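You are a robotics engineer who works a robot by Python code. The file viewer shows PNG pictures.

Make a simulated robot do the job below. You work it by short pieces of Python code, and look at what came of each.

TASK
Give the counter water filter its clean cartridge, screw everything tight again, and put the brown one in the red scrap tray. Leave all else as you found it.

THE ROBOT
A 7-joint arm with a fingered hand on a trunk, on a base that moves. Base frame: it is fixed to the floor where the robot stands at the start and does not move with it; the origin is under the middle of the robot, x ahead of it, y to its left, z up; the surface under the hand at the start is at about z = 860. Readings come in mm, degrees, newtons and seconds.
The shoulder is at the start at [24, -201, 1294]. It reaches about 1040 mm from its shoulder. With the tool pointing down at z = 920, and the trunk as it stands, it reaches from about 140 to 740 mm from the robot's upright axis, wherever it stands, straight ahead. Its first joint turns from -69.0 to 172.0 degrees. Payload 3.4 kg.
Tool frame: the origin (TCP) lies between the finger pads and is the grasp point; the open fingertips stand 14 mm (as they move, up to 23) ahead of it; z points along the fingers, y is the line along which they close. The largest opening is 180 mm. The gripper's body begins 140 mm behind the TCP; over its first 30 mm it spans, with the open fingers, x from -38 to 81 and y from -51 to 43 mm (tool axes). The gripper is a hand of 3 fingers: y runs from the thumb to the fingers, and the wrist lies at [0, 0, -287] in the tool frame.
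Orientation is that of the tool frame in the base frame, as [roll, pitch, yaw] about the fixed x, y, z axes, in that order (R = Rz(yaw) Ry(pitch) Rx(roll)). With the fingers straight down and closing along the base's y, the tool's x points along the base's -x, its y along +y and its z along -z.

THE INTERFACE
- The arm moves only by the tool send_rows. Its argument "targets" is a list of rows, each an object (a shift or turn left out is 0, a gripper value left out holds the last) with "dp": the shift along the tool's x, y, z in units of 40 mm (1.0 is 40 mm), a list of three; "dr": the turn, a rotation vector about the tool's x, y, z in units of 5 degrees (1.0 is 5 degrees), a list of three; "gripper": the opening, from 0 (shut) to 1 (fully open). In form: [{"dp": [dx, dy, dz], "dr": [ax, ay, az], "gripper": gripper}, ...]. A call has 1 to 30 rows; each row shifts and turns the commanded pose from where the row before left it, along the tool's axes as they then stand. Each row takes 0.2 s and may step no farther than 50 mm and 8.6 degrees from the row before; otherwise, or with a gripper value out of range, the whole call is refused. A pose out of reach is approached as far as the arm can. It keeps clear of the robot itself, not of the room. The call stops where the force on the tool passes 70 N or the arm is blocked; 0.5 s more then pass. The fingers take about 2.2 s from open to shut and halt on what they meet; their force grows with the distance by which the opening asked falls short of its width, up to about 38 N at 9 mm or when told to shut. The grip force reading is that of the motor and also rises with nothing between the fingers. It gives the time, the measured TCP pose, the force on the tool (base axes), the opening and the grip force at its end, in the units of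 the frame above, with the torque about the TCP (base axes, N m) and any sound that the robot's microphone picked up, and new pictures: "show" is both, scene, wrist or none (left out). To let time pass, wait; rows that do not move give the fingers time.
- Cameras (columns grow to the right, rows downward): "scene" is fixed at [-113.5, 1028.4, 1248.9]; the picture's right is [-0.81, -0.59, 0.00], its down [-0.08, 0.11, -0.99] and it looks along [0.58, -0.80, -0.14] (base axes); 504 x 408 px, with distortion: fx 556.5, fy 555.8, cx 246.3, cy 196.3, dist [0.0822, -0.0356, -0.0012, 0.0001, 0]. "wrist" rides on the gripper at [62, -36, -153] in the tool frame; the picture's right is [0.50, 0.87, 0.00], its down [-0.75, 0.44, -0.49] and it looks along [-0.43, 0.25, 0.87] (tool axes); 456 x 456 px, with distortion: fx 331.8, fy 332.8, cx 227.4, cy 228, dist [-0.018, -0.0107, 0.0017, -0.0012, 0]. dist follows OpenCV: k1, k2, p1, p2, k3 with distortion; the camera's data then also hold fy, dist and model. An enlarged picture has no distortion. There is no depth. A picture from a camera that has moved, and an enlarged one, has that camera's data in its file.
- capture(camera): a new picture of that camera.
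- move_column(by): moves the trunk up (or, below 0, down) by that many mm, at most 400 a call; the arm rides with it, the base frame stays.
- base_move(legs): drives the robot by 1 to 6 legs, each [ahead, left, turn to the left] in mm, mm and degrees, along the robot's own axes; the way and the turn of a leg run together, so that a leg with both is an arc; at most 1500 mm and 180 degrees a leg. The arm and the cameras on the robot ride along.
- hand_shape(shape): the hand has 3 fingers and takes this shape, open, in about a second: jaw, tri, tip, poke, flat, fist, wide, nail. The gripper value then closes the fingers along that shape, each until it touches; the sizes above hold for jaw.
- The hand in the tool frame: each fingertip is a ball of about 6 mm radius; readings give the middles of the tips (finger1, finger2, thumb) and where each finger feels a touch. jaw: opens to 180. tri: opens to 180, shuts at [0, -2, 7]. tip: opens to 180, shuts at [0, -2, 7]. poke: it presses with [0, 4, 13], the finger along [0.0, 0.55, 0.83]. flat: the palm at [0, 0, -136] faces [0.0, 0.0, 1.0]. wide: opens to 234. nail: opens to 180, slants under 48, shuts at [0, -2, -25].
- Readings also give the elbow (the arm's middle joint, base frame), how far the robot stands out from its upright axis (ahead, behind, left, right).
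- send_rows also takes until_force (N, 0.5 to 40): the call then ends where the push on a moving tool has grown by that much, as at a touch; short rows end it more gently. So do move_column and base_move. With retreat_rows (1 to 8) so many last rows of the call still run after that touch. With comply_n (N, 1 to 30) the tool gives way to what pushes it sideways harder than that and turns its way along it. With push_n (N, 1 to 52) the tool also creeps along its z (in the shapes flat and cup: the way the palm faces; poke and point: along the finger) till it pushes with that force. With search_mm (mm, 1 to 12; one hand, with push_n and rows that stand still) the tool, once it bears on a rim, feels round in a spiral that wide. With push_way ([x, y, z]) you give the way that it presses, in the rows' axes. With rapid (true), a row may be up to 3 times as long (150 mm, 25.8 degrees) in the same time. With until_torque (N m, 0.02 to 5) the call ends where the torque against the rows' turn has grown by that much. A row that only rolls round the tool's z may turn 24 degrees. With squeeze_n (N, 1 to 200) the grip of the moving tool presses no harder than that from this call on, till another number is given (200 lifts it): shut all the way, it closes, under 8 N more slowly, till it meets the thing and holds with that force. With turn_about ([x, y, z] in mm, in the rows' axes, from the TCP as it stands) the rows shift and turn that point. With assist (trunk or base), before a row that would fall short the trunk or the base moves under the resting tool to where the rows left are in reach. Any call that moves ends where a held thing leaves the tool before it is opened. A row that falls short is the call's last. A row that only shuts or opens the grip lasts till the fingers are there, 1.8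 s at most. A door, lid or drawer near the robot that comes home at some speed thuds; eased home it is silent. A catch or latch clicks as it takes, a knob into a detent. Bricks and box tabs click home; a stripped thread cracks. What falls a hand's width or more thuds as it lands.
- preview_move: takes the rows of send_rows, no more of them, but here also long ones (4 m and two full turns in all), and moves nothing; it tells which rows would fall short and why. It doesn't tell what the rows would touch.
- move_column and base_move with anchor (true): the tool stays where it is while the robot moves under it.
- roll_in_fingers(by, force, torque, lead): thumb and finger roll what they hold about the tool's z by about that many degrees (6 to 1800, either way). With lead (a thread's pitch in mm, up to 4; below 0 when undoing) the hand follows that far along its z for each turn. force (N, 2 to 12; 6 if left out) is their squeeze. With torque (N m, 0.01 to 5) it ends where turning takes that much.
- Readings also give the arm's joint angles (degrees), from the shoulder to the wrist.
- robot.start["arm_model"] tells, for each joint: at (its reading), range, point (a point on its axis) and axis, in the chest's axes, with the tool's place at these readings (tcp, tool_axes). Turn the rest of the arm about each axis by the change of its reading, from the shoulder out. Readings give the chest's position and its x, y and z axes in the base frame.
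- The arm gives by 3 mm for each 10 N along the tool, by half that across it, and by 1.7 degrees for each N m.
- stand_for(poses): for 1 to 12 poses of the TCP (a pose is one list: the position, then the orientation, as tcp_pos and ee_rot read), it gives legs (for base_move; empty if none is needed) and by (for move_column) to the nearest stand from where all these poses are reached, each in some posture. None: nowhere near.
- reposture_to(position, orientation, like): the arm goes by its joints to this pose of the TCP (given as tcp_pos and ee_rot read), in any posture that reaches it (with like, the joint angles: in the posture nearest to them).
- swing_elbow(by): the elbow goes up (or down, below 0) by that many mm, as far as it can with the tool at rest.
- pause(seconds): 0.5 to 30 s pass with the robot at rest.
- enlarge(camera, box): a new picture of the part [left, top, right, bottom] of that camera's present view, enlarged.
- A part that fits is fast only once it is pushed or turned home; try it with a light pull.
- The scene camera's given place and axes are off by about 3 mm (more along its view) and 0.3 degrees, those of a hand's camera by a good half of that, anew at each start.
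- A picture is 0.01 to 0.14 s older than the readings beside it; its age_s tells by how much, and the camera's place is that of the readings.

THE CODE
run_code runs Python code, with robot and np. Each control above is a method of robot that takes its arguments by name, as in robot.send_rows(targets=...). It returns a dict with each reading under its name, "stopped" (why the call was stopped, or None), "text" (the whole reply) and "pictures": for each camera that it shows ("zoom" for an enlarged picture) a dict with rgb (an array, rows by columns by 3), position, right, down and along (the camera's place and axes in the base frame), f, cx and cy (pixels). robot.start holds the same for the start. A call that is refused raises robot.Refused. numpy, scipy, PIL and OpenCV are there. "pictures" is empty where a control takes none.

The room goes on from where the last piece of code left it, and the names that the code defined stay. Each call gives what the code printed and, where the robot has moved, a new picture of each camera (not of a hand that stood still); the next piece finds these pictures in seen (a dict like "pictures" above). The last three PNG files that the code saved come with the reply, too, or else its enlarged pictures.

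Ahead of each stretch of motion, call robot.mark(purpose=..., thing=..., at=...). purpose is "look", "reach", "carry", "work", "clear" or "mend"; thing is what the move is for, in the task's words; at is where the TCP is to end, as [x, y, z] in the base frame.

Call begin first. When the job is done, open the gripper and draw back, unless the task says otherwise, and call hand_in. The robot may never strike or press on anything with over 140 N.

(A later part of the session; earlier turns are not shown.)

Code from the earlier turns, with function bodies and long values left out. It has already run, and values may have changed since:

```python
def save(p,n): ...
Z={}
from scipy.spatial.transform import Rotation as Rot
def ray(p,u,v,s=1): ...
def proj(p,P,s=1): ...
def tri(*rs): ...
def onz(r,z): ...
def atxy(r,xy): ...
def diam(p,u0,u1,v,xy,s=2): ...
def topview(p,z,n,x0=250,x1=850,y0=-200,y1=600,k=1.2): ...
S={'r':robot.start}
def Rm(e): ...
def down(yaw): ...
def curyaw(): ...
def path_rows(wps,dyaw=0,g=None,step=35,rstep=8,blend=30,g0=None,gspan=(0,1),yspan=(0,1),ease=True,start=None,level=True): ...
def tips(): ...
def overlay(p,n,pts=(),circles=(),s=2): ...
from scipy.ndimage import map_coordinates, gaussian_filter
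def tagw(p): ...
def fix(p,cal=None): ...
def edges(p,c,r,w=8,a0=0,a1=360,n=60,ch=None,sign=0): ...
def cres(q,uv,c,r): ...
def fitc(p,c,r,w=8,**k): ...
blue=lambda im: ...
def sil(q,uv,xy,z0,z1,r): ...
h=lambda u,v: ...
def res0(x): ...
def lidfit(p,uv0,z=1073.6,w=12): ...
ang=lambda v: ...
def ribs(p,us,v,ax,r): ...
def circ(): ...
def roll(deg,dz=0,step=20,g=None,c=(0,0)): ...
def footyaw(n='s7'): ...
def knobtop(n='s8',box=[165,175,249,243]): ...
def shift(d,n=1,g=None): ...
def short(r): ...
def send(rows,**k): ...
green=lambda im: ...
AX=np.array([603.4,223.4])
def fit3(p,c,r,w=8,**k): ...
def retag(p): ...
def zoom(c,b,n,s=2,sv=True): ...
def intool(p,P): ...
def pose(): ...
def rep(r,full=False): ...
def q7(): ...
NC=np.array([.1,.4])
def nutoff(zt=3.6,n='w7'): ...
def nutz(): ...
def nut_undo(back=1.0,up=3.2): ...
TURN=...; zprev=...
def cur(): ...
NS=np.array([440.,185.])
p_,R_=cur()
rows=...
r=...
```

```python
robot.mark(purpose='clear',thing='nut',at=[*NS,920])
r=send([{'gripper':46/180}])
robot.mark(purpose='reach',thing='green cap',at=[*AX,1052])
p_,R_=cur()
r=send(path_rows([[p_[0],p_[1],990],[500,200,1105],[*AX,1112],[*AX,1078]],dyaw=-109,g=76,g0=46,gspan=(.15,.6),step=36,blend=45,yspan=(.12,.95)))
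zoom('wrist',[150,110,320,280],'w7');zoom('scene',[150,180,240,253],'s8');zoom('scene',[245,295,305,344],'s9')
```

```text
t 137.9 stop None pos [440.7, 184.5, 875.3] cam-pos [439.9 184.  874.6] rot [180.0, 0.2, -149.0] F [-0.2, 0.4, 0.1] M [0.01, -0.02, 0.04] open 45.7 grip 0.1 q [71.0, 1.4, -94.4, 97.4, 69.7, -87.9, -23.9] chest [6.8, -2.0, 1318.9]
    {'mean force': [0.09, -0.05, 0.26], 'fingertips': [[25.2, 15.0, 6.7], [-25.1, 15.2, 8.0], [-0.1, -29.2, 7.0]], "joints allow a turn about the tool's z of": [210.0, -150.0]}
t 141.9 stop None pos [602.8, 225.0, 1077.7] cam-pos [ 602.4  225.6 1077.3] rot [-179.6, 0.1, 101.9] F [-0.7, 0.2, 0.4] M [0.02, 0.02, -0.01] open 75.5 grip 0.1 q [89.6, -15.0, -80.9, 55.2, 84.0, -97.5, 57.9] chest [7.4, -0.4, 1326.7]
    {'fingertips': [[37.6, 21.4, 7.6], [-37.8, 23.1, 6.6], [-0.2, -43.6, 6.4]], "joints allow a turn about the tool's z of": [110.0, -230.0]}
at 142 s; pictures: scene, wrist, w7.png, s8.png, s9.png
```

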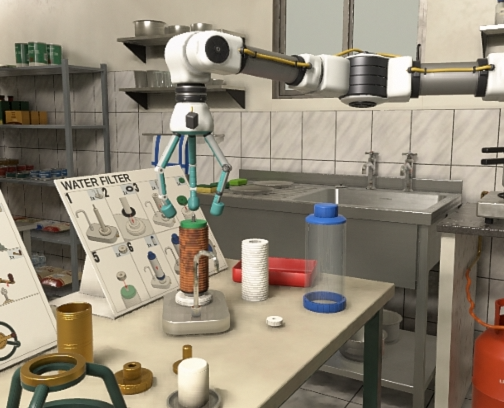

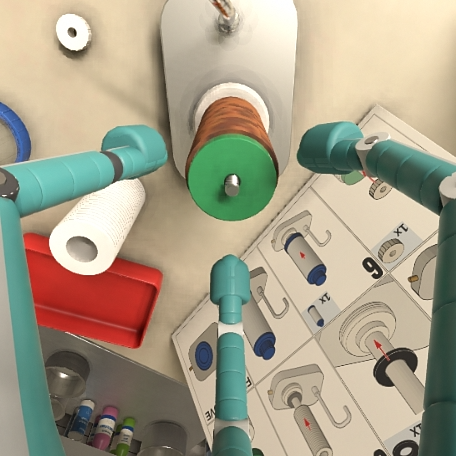

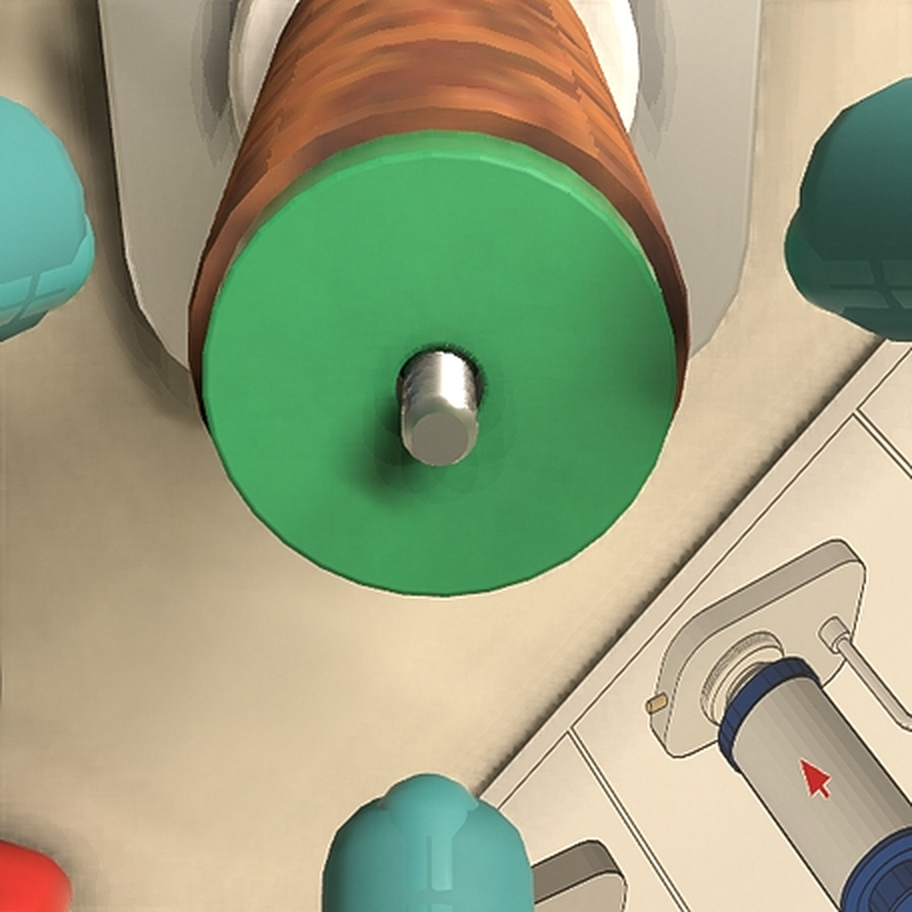

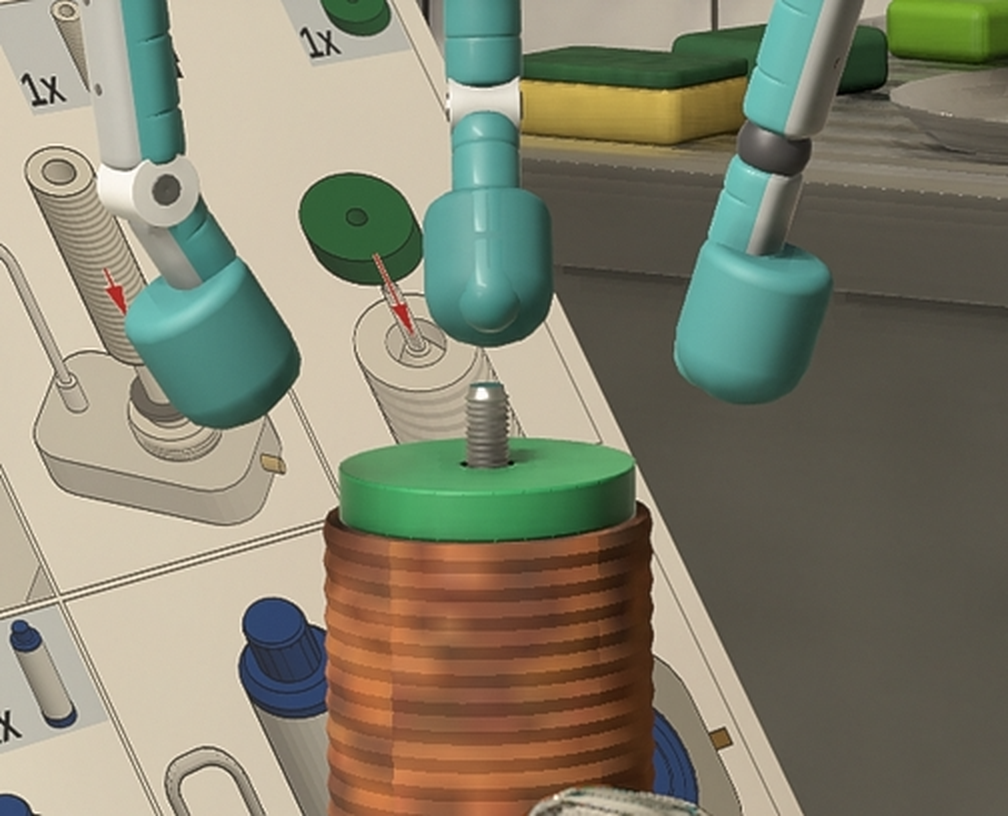

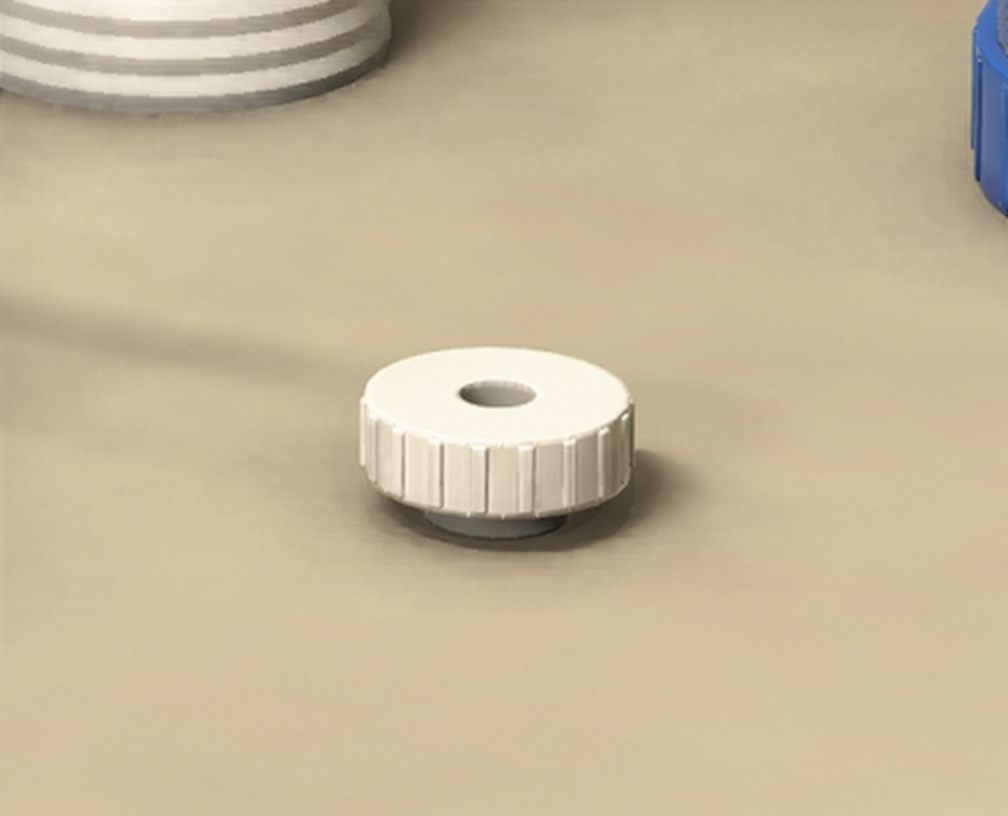

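```python
p=Z['w7']; c,rr,uv,e=fitc(p,[*AX,1047.7],25.8,w=10,ch=green,sign=-1,a0=-160,a1=60); o=intool(p,c); print(c,rr,e,o)
print('stud top',tri(ray(fix(p),440,439,2),ray(fix(Z['s8']),487,384,2)))
print('nut',onz(ray(fix(Z['s9']),497,394,2),873.7))
p_,R_=cur(); print(p_)
d=np.array([o[0]-.1,o[1]-1.0,p_[2]-1052.5])
r=send([{'dp':(d*f/40).tolist()} for f in(.3,.35,.25,.1)])
zoom('scene',[150,180,240,253],'s8')
if abs(r['contact_force'][2])<2:
    r=send([{'gripper':0}],squeeze_n=7); print(circ())
zoom('wrist',[150,110,320,280],'w7');zoom('scene',[150,180,240,253],'s9')
```

```text
[ 604.47  224.23 1047.7 ] 25.88955277845857 0.12503048740992997 [-1.7   1.92 29.62]
stud top (array([ 603.7,  223.9, 1062.4]), [0.9, 0.9])
nut [440.3 179.7 873.7]
[ 602.62  225.29 1077.52]
t 143.1 stop None pos [605.0, 224.3, 1052.4] cam-pos [ 603.8  223.9 1052.1] rot [-179.7, 0.2, 102.0] F [-0.6, 0.4, -0.1] M [0.01, -0.02, 0.01] open 75.5 grip 0.0 q [87.4, -14.8, -81.9, 55.4, 82.5, -95.9, 57.7] chest [7.3, -0.6, 1326.6]
    {'fingertips': [[37.6, 21.4, 7.6], [-37.8, 23.1, 6.6], [-0.2, -43.6, 6.4]], "joints allow a turn about the tool's z of": [110.0, -230.0]}
t 144.9 stop None pos [605.0, 224.3, 1052.5] cam-pos [ 603.8  224.  1052.2] rot [-179.7, 0.1, 102.0] F [-0.2, 0.5, -0.1] M [0.01, -0.04, -0.03] open 47.3 grip 7.2 q [87.4, -14.7, -81.9, 55.5, 82.5, -95.9, 57.7] chest [7.2, -0.6, 1326.6]
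    {'mean force': [0.03, -0.07, 0.04], 'fingertips': [[25.5, 16.3, 7.0], [-25.0, 13.9, 7.1], [-0.1, -28.3, 7.8]], 'touch': [[23.3, 12.6, 7.0], [-20.9, 14.2, 7.7], [-1.1, -25.0, 7.0]], "joints allow a turn about the tool's z of": [120.0, -230.0]}
(array([0.93, 0.75]), np.float64(29.07318379943985))
at 145 s; pictures: scene, wrist, s8.png, w7.png, s9.png
```

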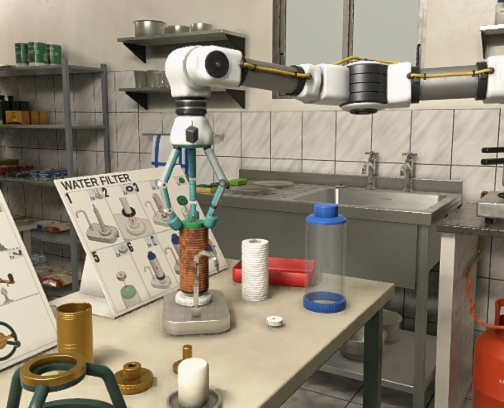

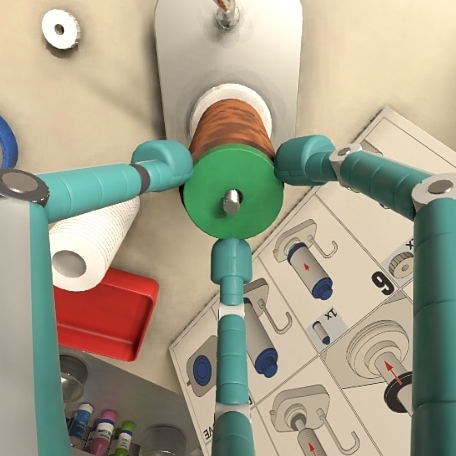

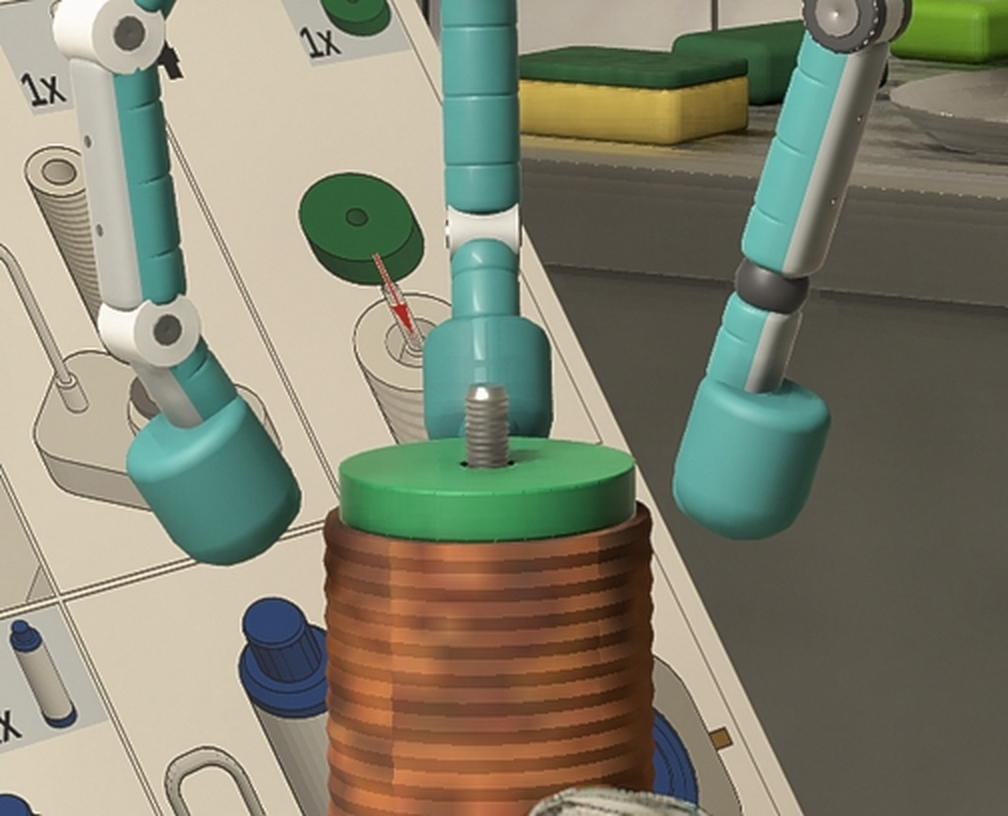

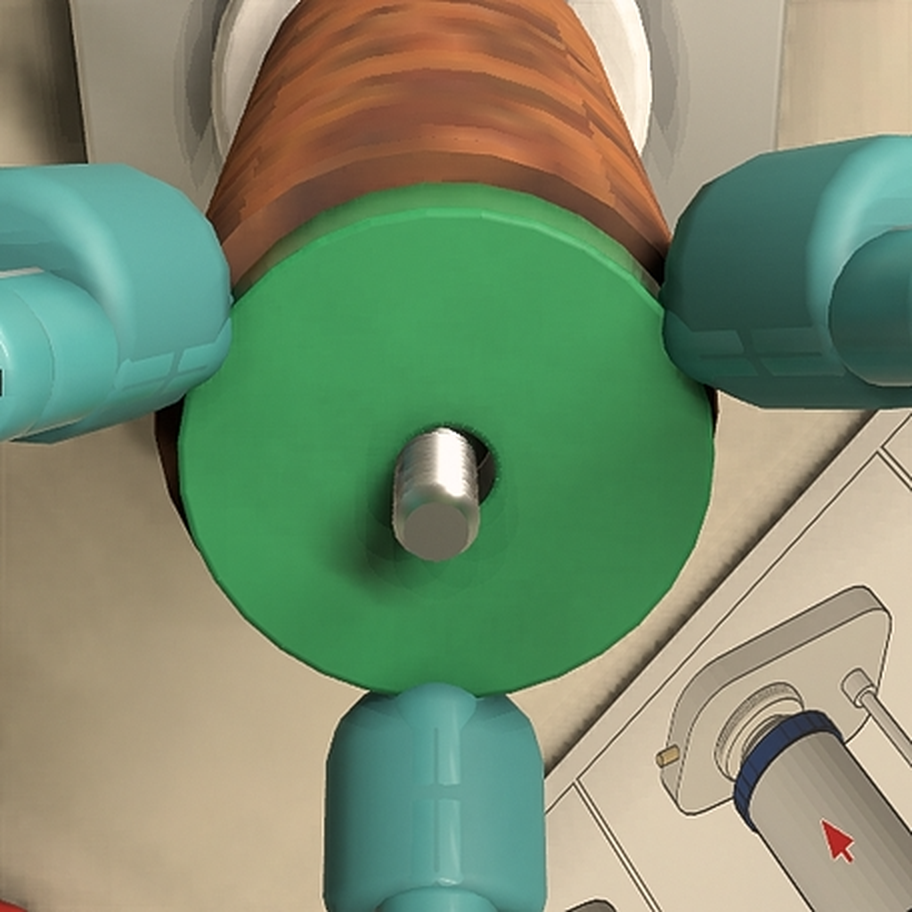

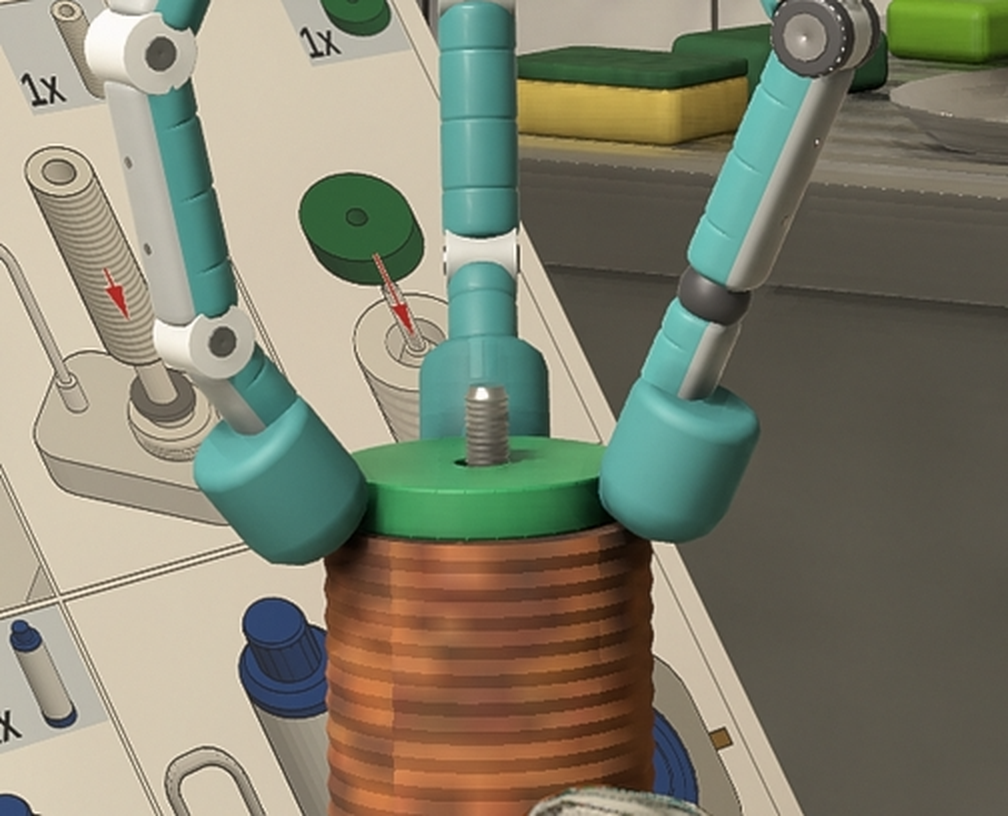

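```python
robot.mark(purpose='carry',thing='green cap (onto the housing top)',at=[417,27,1088])
r=send([{'dp':[-.5/40,-.7/40,-3/40]},{'dp':[0,0,-6/40]},{'dp':[0,0,-9/40]},{'dp':[0,0,-12/40]},{'dp':[0,0,-14/40]}])
print(circ())
zoom('wrist',[150,110,320,280],'w7');zoom('scene',[150,170,240,243],'s9');zoom('scene',[295,195,355,244],'s8')
```

```text
t 146.4 stop None pos [603.9, 222.5, 1096.5] cam-pos [ 603.   222.3 1096.7] rot [-179.7, 0.1, 102.0] F [0.9, 0.0, -0.6] M [-0.04, -0.02, 0.03] open 46.5 grip 6.7 q [90.6, -15.0, -79.0, 55.1, 83.8, -99.3, 57.7] chest [7.4, -0.6, 1326.6]
    {'fingertips': [[26.9, 16.1, 6.6], [-25.0, 13.9, 7.1], [-0.1, -28.3, 7.8]], 'touch': [[22.7, 13.3, 6.9], [-21.3, 14.8, 7.0], [-1.2, -25.0, 7.3]], "joints allow a turn about the tool's z of": [110.0, -230.0]}
(array([1.54, 1.11]), np.float64(29.458588330253374))
at 146 s; pictures: scene, wrist, w7.png, s9.png, s8.png
```

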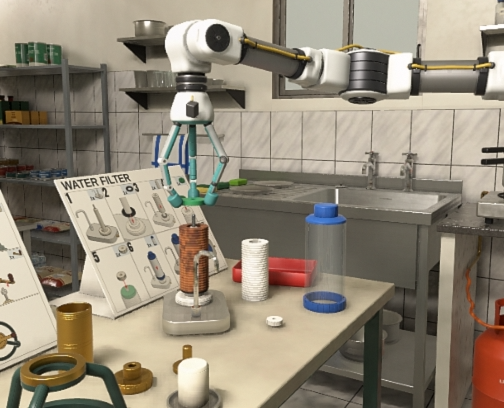

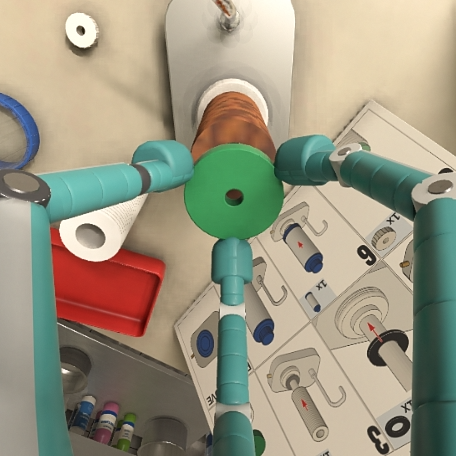

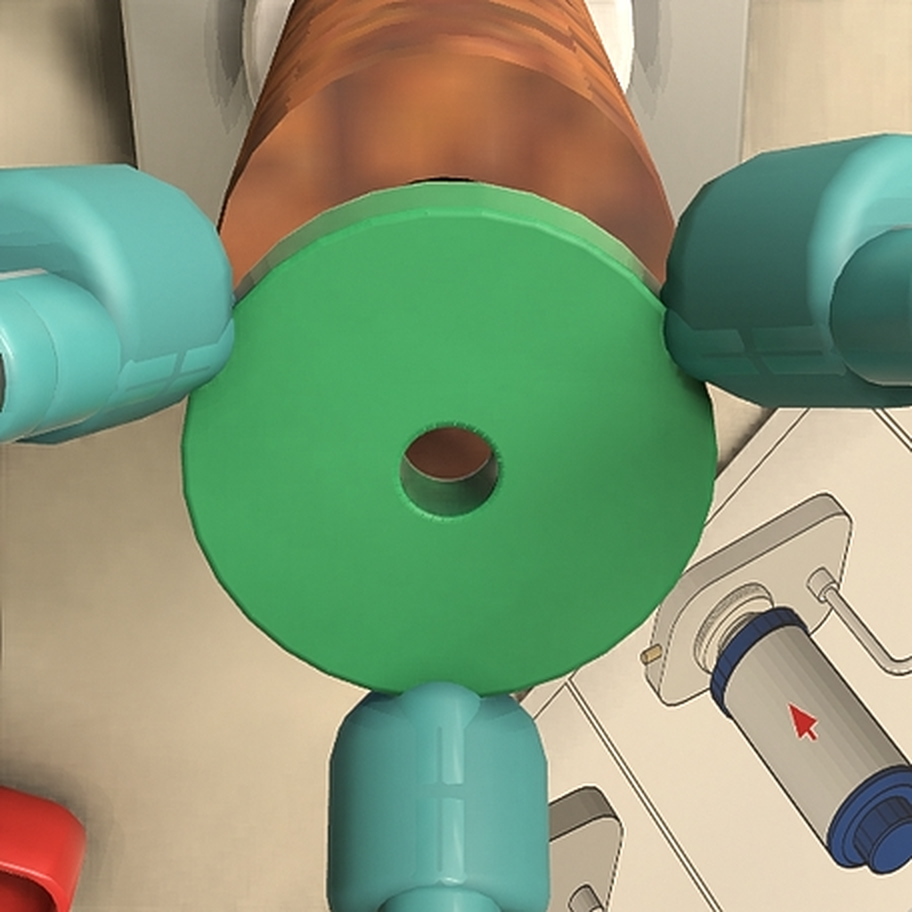

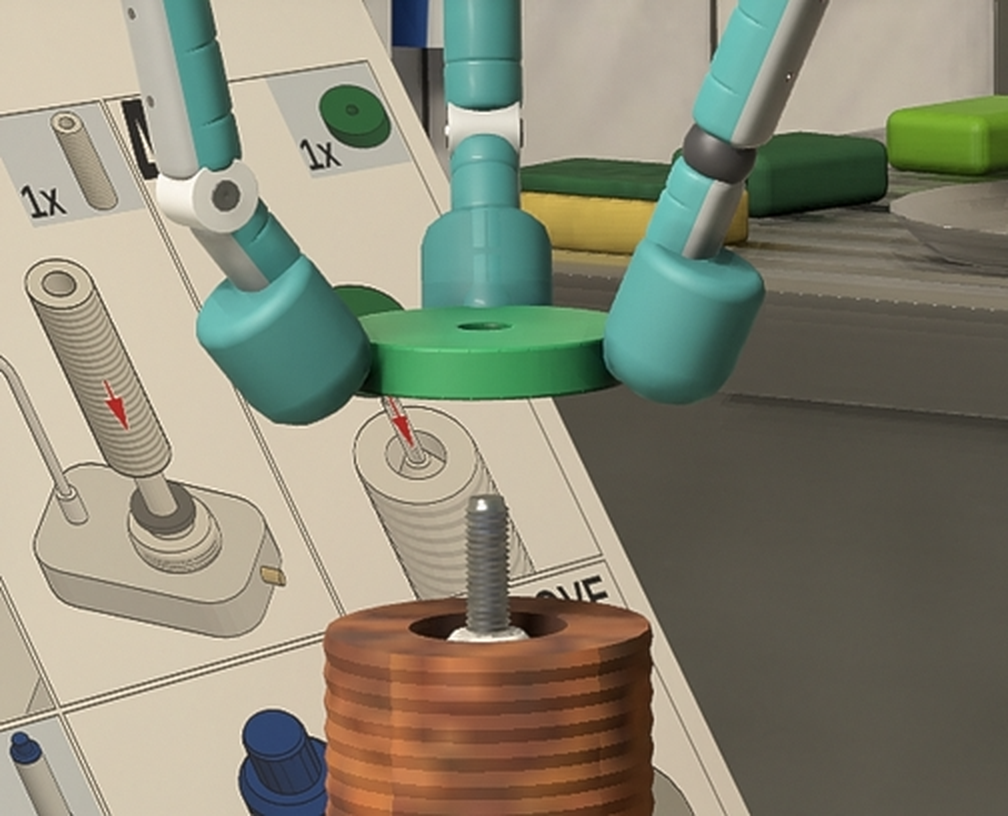

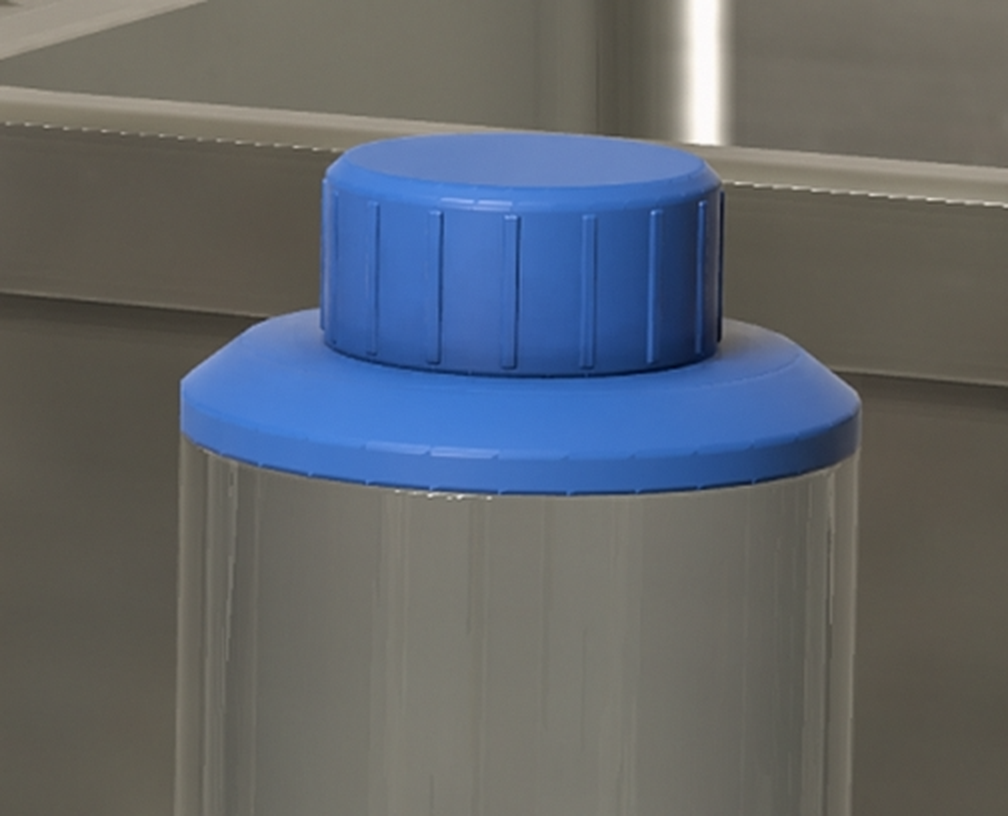

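```python
Z['hs']=Z['s8']
HSm,e=lidfit(Z['wh'],(440,380),z=1045.5,w=22); print(HSm,e)
print(atxy(ray(fix(Z['hs']),523,160,2),HSm))
overlay(fix(Z['wh']),'wh',[[*HSm,1074]],[([*HSm,1045.5],41.2),([*HSm,1074],22)])
p=Z['w7']; c0=p['tp']+p['tR'].apply([0,0,4.5]); c,rr,uv,e=fitc(p,c0,4.9,w=12,ch=lambda im:im[...,1],sign=1); GO=intool(p,c); print(GO,rr,e)
```

```text
[416.86  27.6 ] 2.4447035336930423
[ 417.3   27.8 1075.1]
[-0.08  1.88  4.49] 4.829733502871761 0.3024314271699518
at 146 s; pictures: wh.png
```

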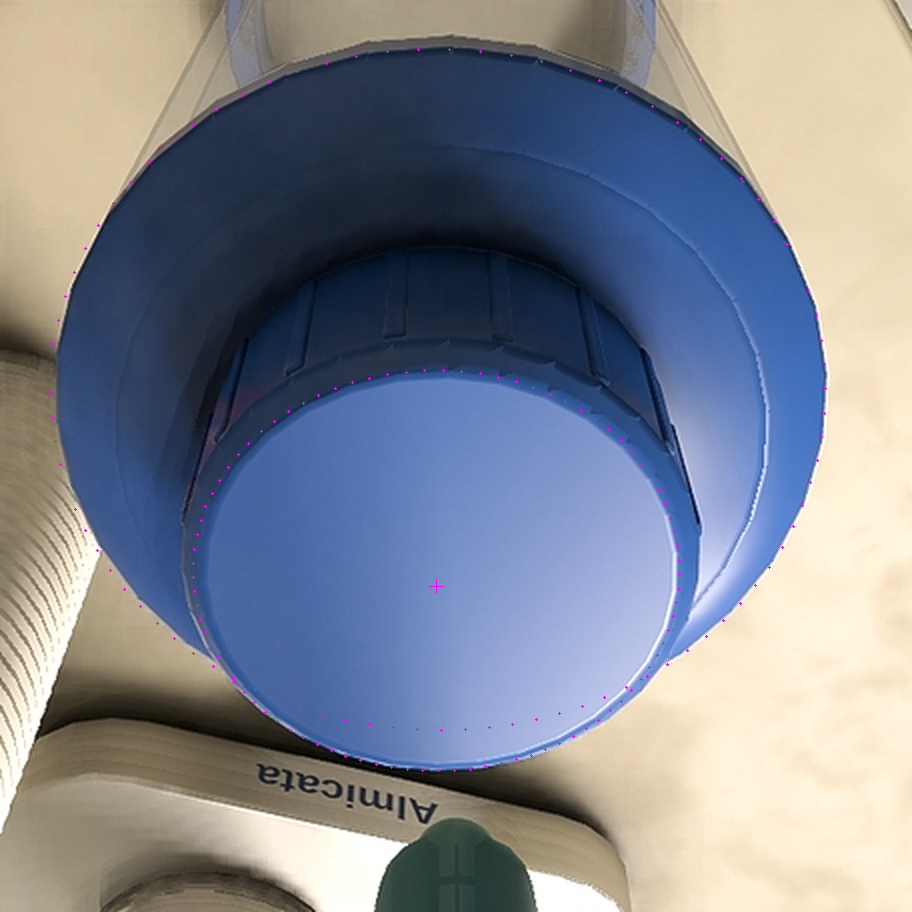

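```python
HS=np.array([417.1,27.6])
p_,R_=cur(); T=HS-R_.apply([.5,1.5,0])[:2]
r=send(path_rows([[p_[0]-12,p_[1]-12,1118],[*T,1122],[*T,1096]],step=36,blend=25))
zoom('scene',[285,180,365,245],'s8');zoom('wrist',[150,110,320,280],'w7')
```

```text
t 149.6 stop None pos [416.5, 28.3, 1095.4] cam-pos [ 415.9   27.8 1095.9] rot [179.7, 0.0, 102.0] F [-0.5, 0.0, 0.3] M [-0.02, -0.02, 0.02] open 46.1 grip 7.2 q [91.9, 24.7, -80.3, 125.6, 96.6, -97.7, 89.4] chest [7.1, -2.8, 1319.1]
    {'fingertips': [[26.2, 15.4, 7.5], [-25.0, 16.3, 6.6], [0.1, -27.9, 7.9]], 'touch': [[22.3, 14.6, 7.5], [-21.1, 15.6, 7.2], [-0.4, -23.6, 7.5]], "joints allow a turn about the tool's z of": [80.0, -260.0]}
at 150 s; pictures: scene, wrist, s8.png, w7.png
```

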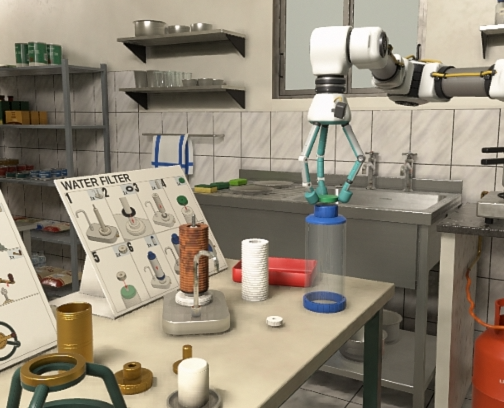

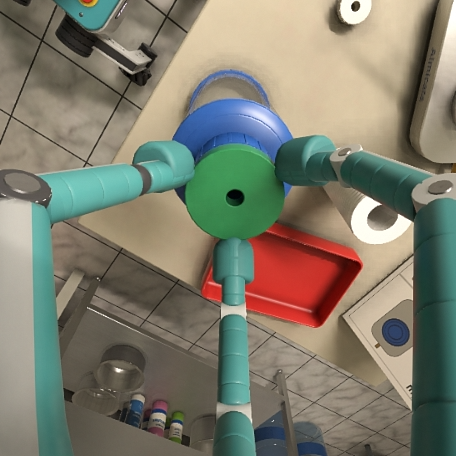

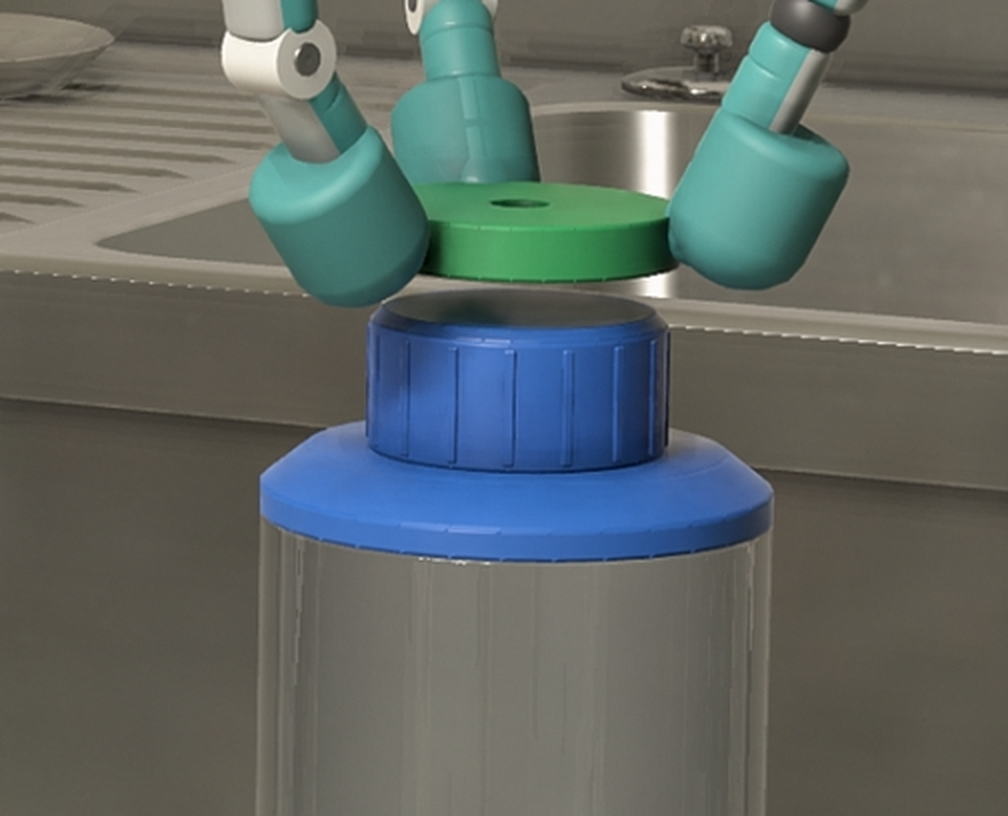

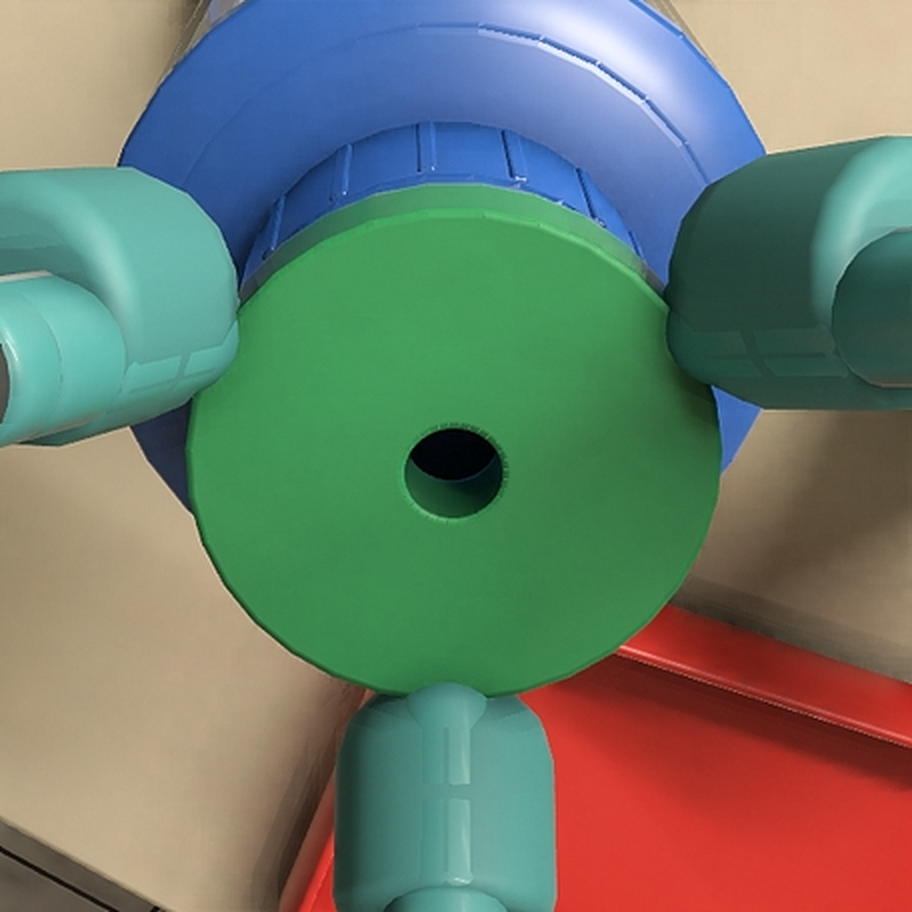

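```python
r=send(shift([0,0,-11],8),until_force=1.5)
zoom('scene',[285,180,365,245],'s9')
if r['stopped']:
    robot.mark(purpose='clear',thing='green cap',at=[*HS,1125])
    r=send([{'gripper':78/180}])
zoom('scene',[285,180,365,245],'s8');zoom('wrist',[190,180,400,390],'w7')
```

```text
t 151.7 stop stopped in row 8: the force on the tool changed by as much as was asked; the commanded pose now lies on the row's line, as far along as the tool got pos [417.7, 27.9, 1086.9] cam-pos [ 415.7   27.9 1087.2] rot [179.7, 0.0, 101.9] F [-0.6, -0.6, 1.1] M [-0.02, -0.01, 0.0] open 46.2 grip 7.0 q [91.1, 24.7, -81.0, 125.8, 95.5, -97.3, 89.4] chest [6.9, -2.8, 1319.1]
    {'fingertips': [[26.2, 15.4, 7.5], [-25.0, 16.3, 6.6], [0.1, -27.9, 7.9]], 'touch': [[22.8, 14.2, 7.9], [-21.2, 15.0, 6.9], [-1.1, -24.5, 6.6]], "joints allow a turn about the tool's z of": [80.0, -260.0], 'stopped in row 8': "the force on the tool changed by as much as was asked; the commanded pose now lies on the row's line, as far along as the tool got"}
t 153.1 stop None pos [417.7, 28.0, 1086.7] cam-pos [ 415.7   28.1 1087. ] rot [179.7, 0.0, 102.0] F [0.5, 0.4, -0.3] M [-0.01, 0.01, -0.01] open 77.3 grip 0.1 q [91.1, 24.8, -81.0, 125.8, 95.5, -97.3, 89.5] chest [7.1, -2.8, 1319.1]
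    {'mean force': [-0.01, -0.17, 0.45], 'fingertips': [[39.5, 23.3, 6.9], [-38.9, 23.3, 7.7], [-0.6, -45.3, 7.3]], "joints allow a turn about the tool's z of": [80.0, -260.0]}
at 153 s; pictures: scene, wrist, s9.png, s8.png, w7.png
```

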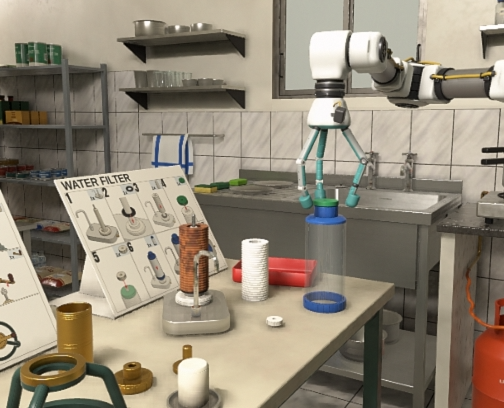

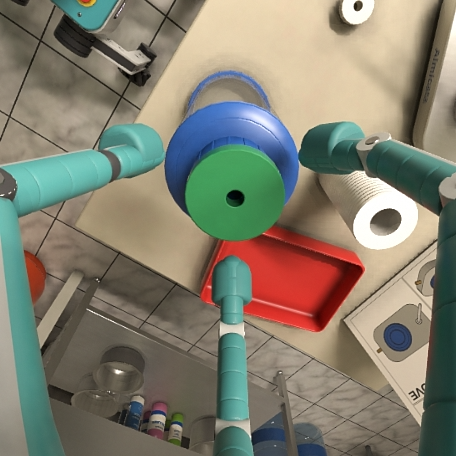

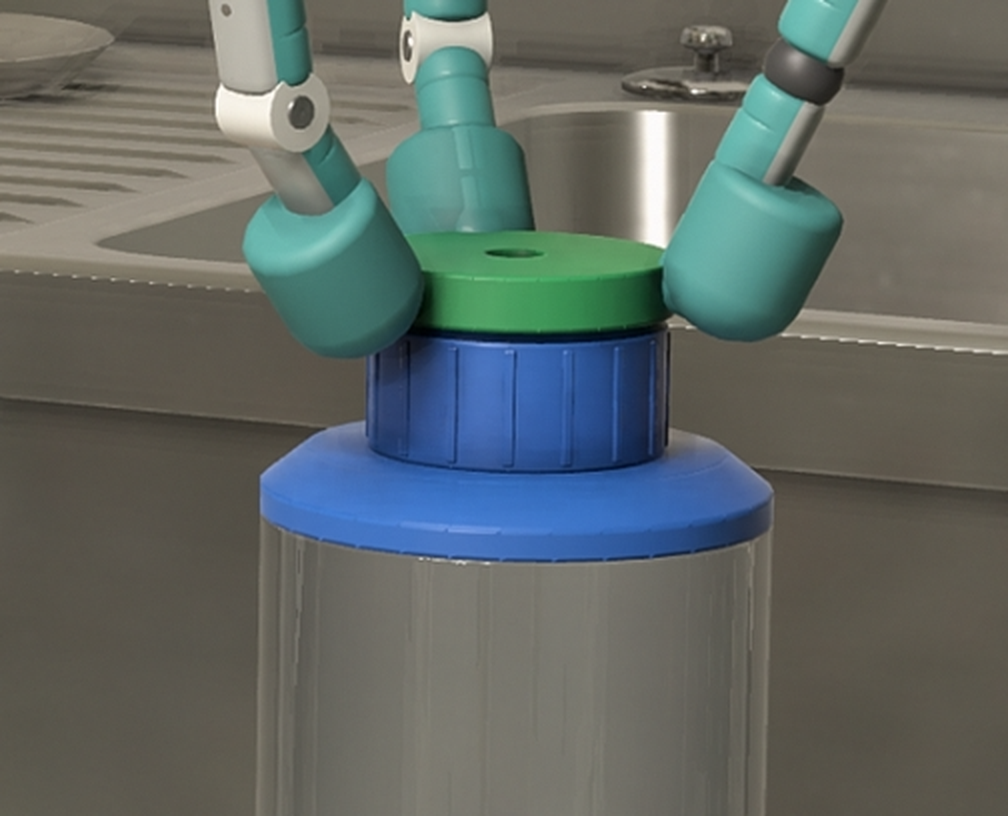

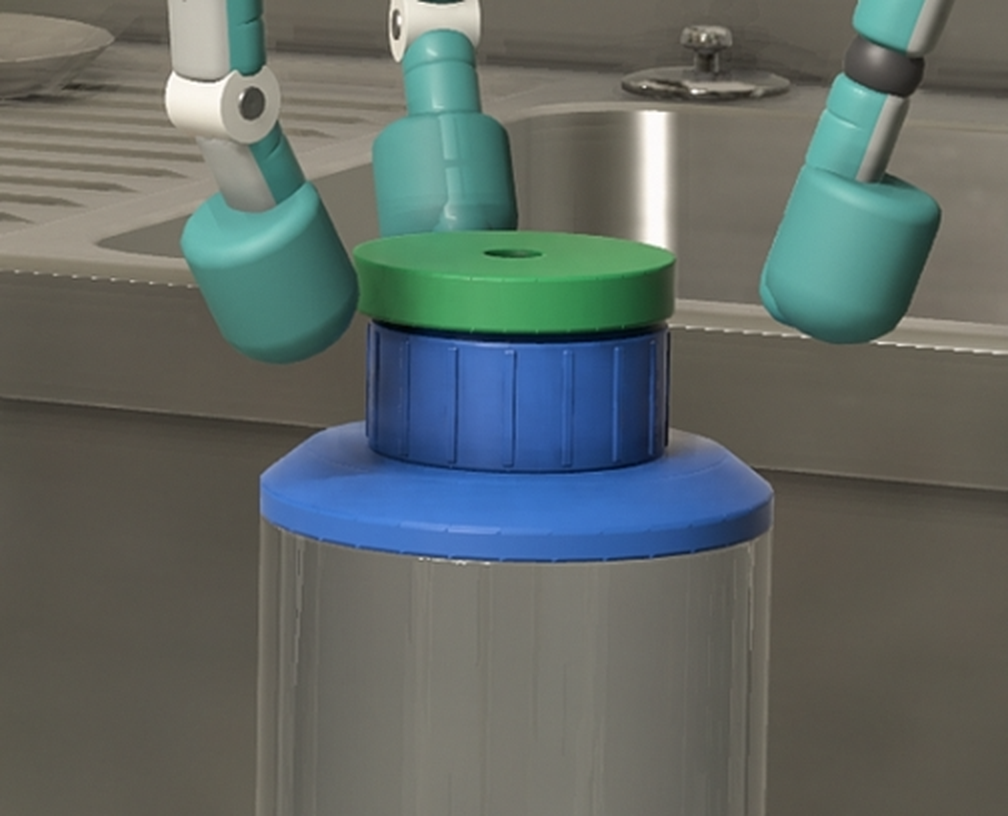

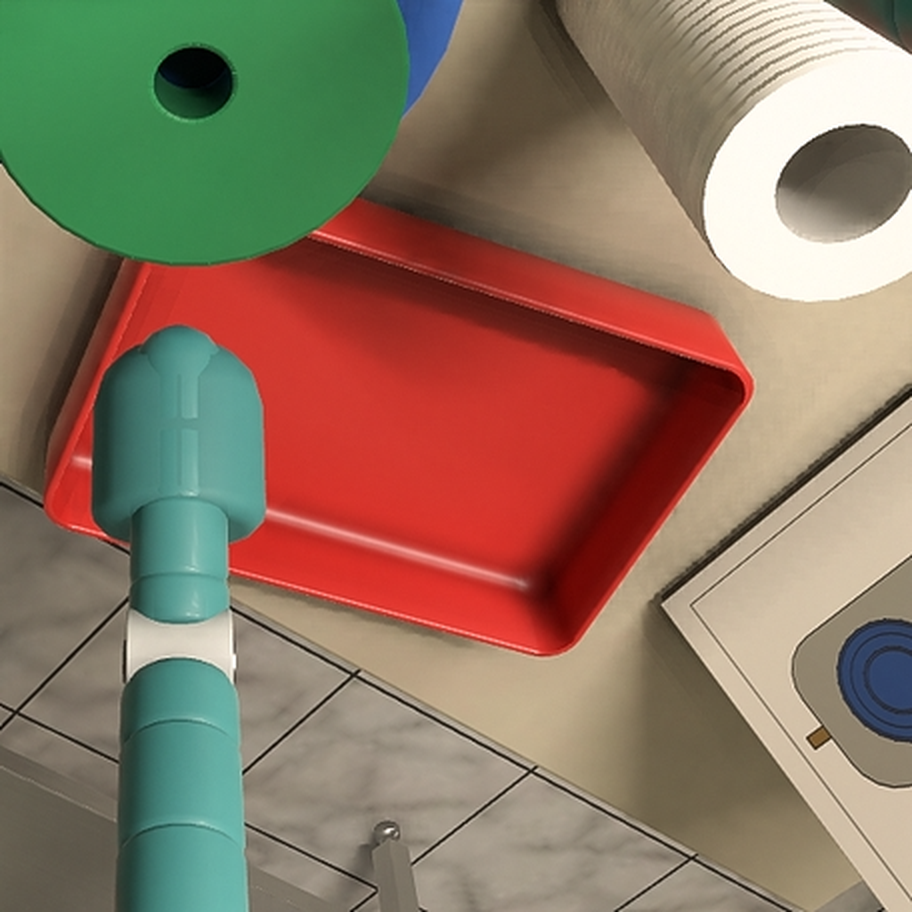

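```python
GREENTCP=cur()[0]
K=[onz(ray(fix(Z['w7']),*uv,2),895) for uv in[(750,385),(562,652),(50,520)]]; TRAY=(K[0]+K[2])[:2]/2; print(K,TRAY)
AX=np.array([603.7,223.7])
robot.mark(purpose='reach',thing='brown cartridge',at=[*AX,1025])
p_,R_=cur(); T=AX-R_.apply([0,1.2,0])[:2]
r=send(path_rows([[p_[0],p_[1],1128],[*T,1110],[*T,1025]],g=84,step=36,blend=30))
p=zoom('wrist',[130,110,340,320],'w7');zoom('scene',[140,180,250,269],'s8')
c,rr,uv,e=fitc(p,[*AX,1038.7],14,w=10,sign=1); print(c,rr,e,intool(p,c))
```

```text
[array([672.1,   6.5, 895. ]), array([ 717.2, -104.1,  895. ]), array([ 550. , -174.7,  895. ])] [611.05 -84.1 ]
t 157.0 stop None pos [601.5, 224.3, 1025.8] cam-pos [ 601.9  221.6 1025.6] rot [-179.8, 0.2, 102.0] F [-0.1, 0.3, -0.5] M [0.0, -0.01, 0.04] open 83.4 grip 0.0 q [87.5, -13.9, -85.9, 57.1, 84.8, -92.7, 58.8] chest [7.4, -0.6, 1318.9]
    {'fingertips': [[41.8, 23.6, 7.3], [-40.7, 24.2, 7.2], [0.8, -47.7, 7.4]], "joints allow a turn about the tool's z of": [110.0, -230.0]}
[ 605.3  221.5 1038.7] 13.971095057785726 0.10072759074005959 [ -0.83   3.25 -13.16]
at 157 s; pictures: scene, wrist, w7.png, s8.png
```

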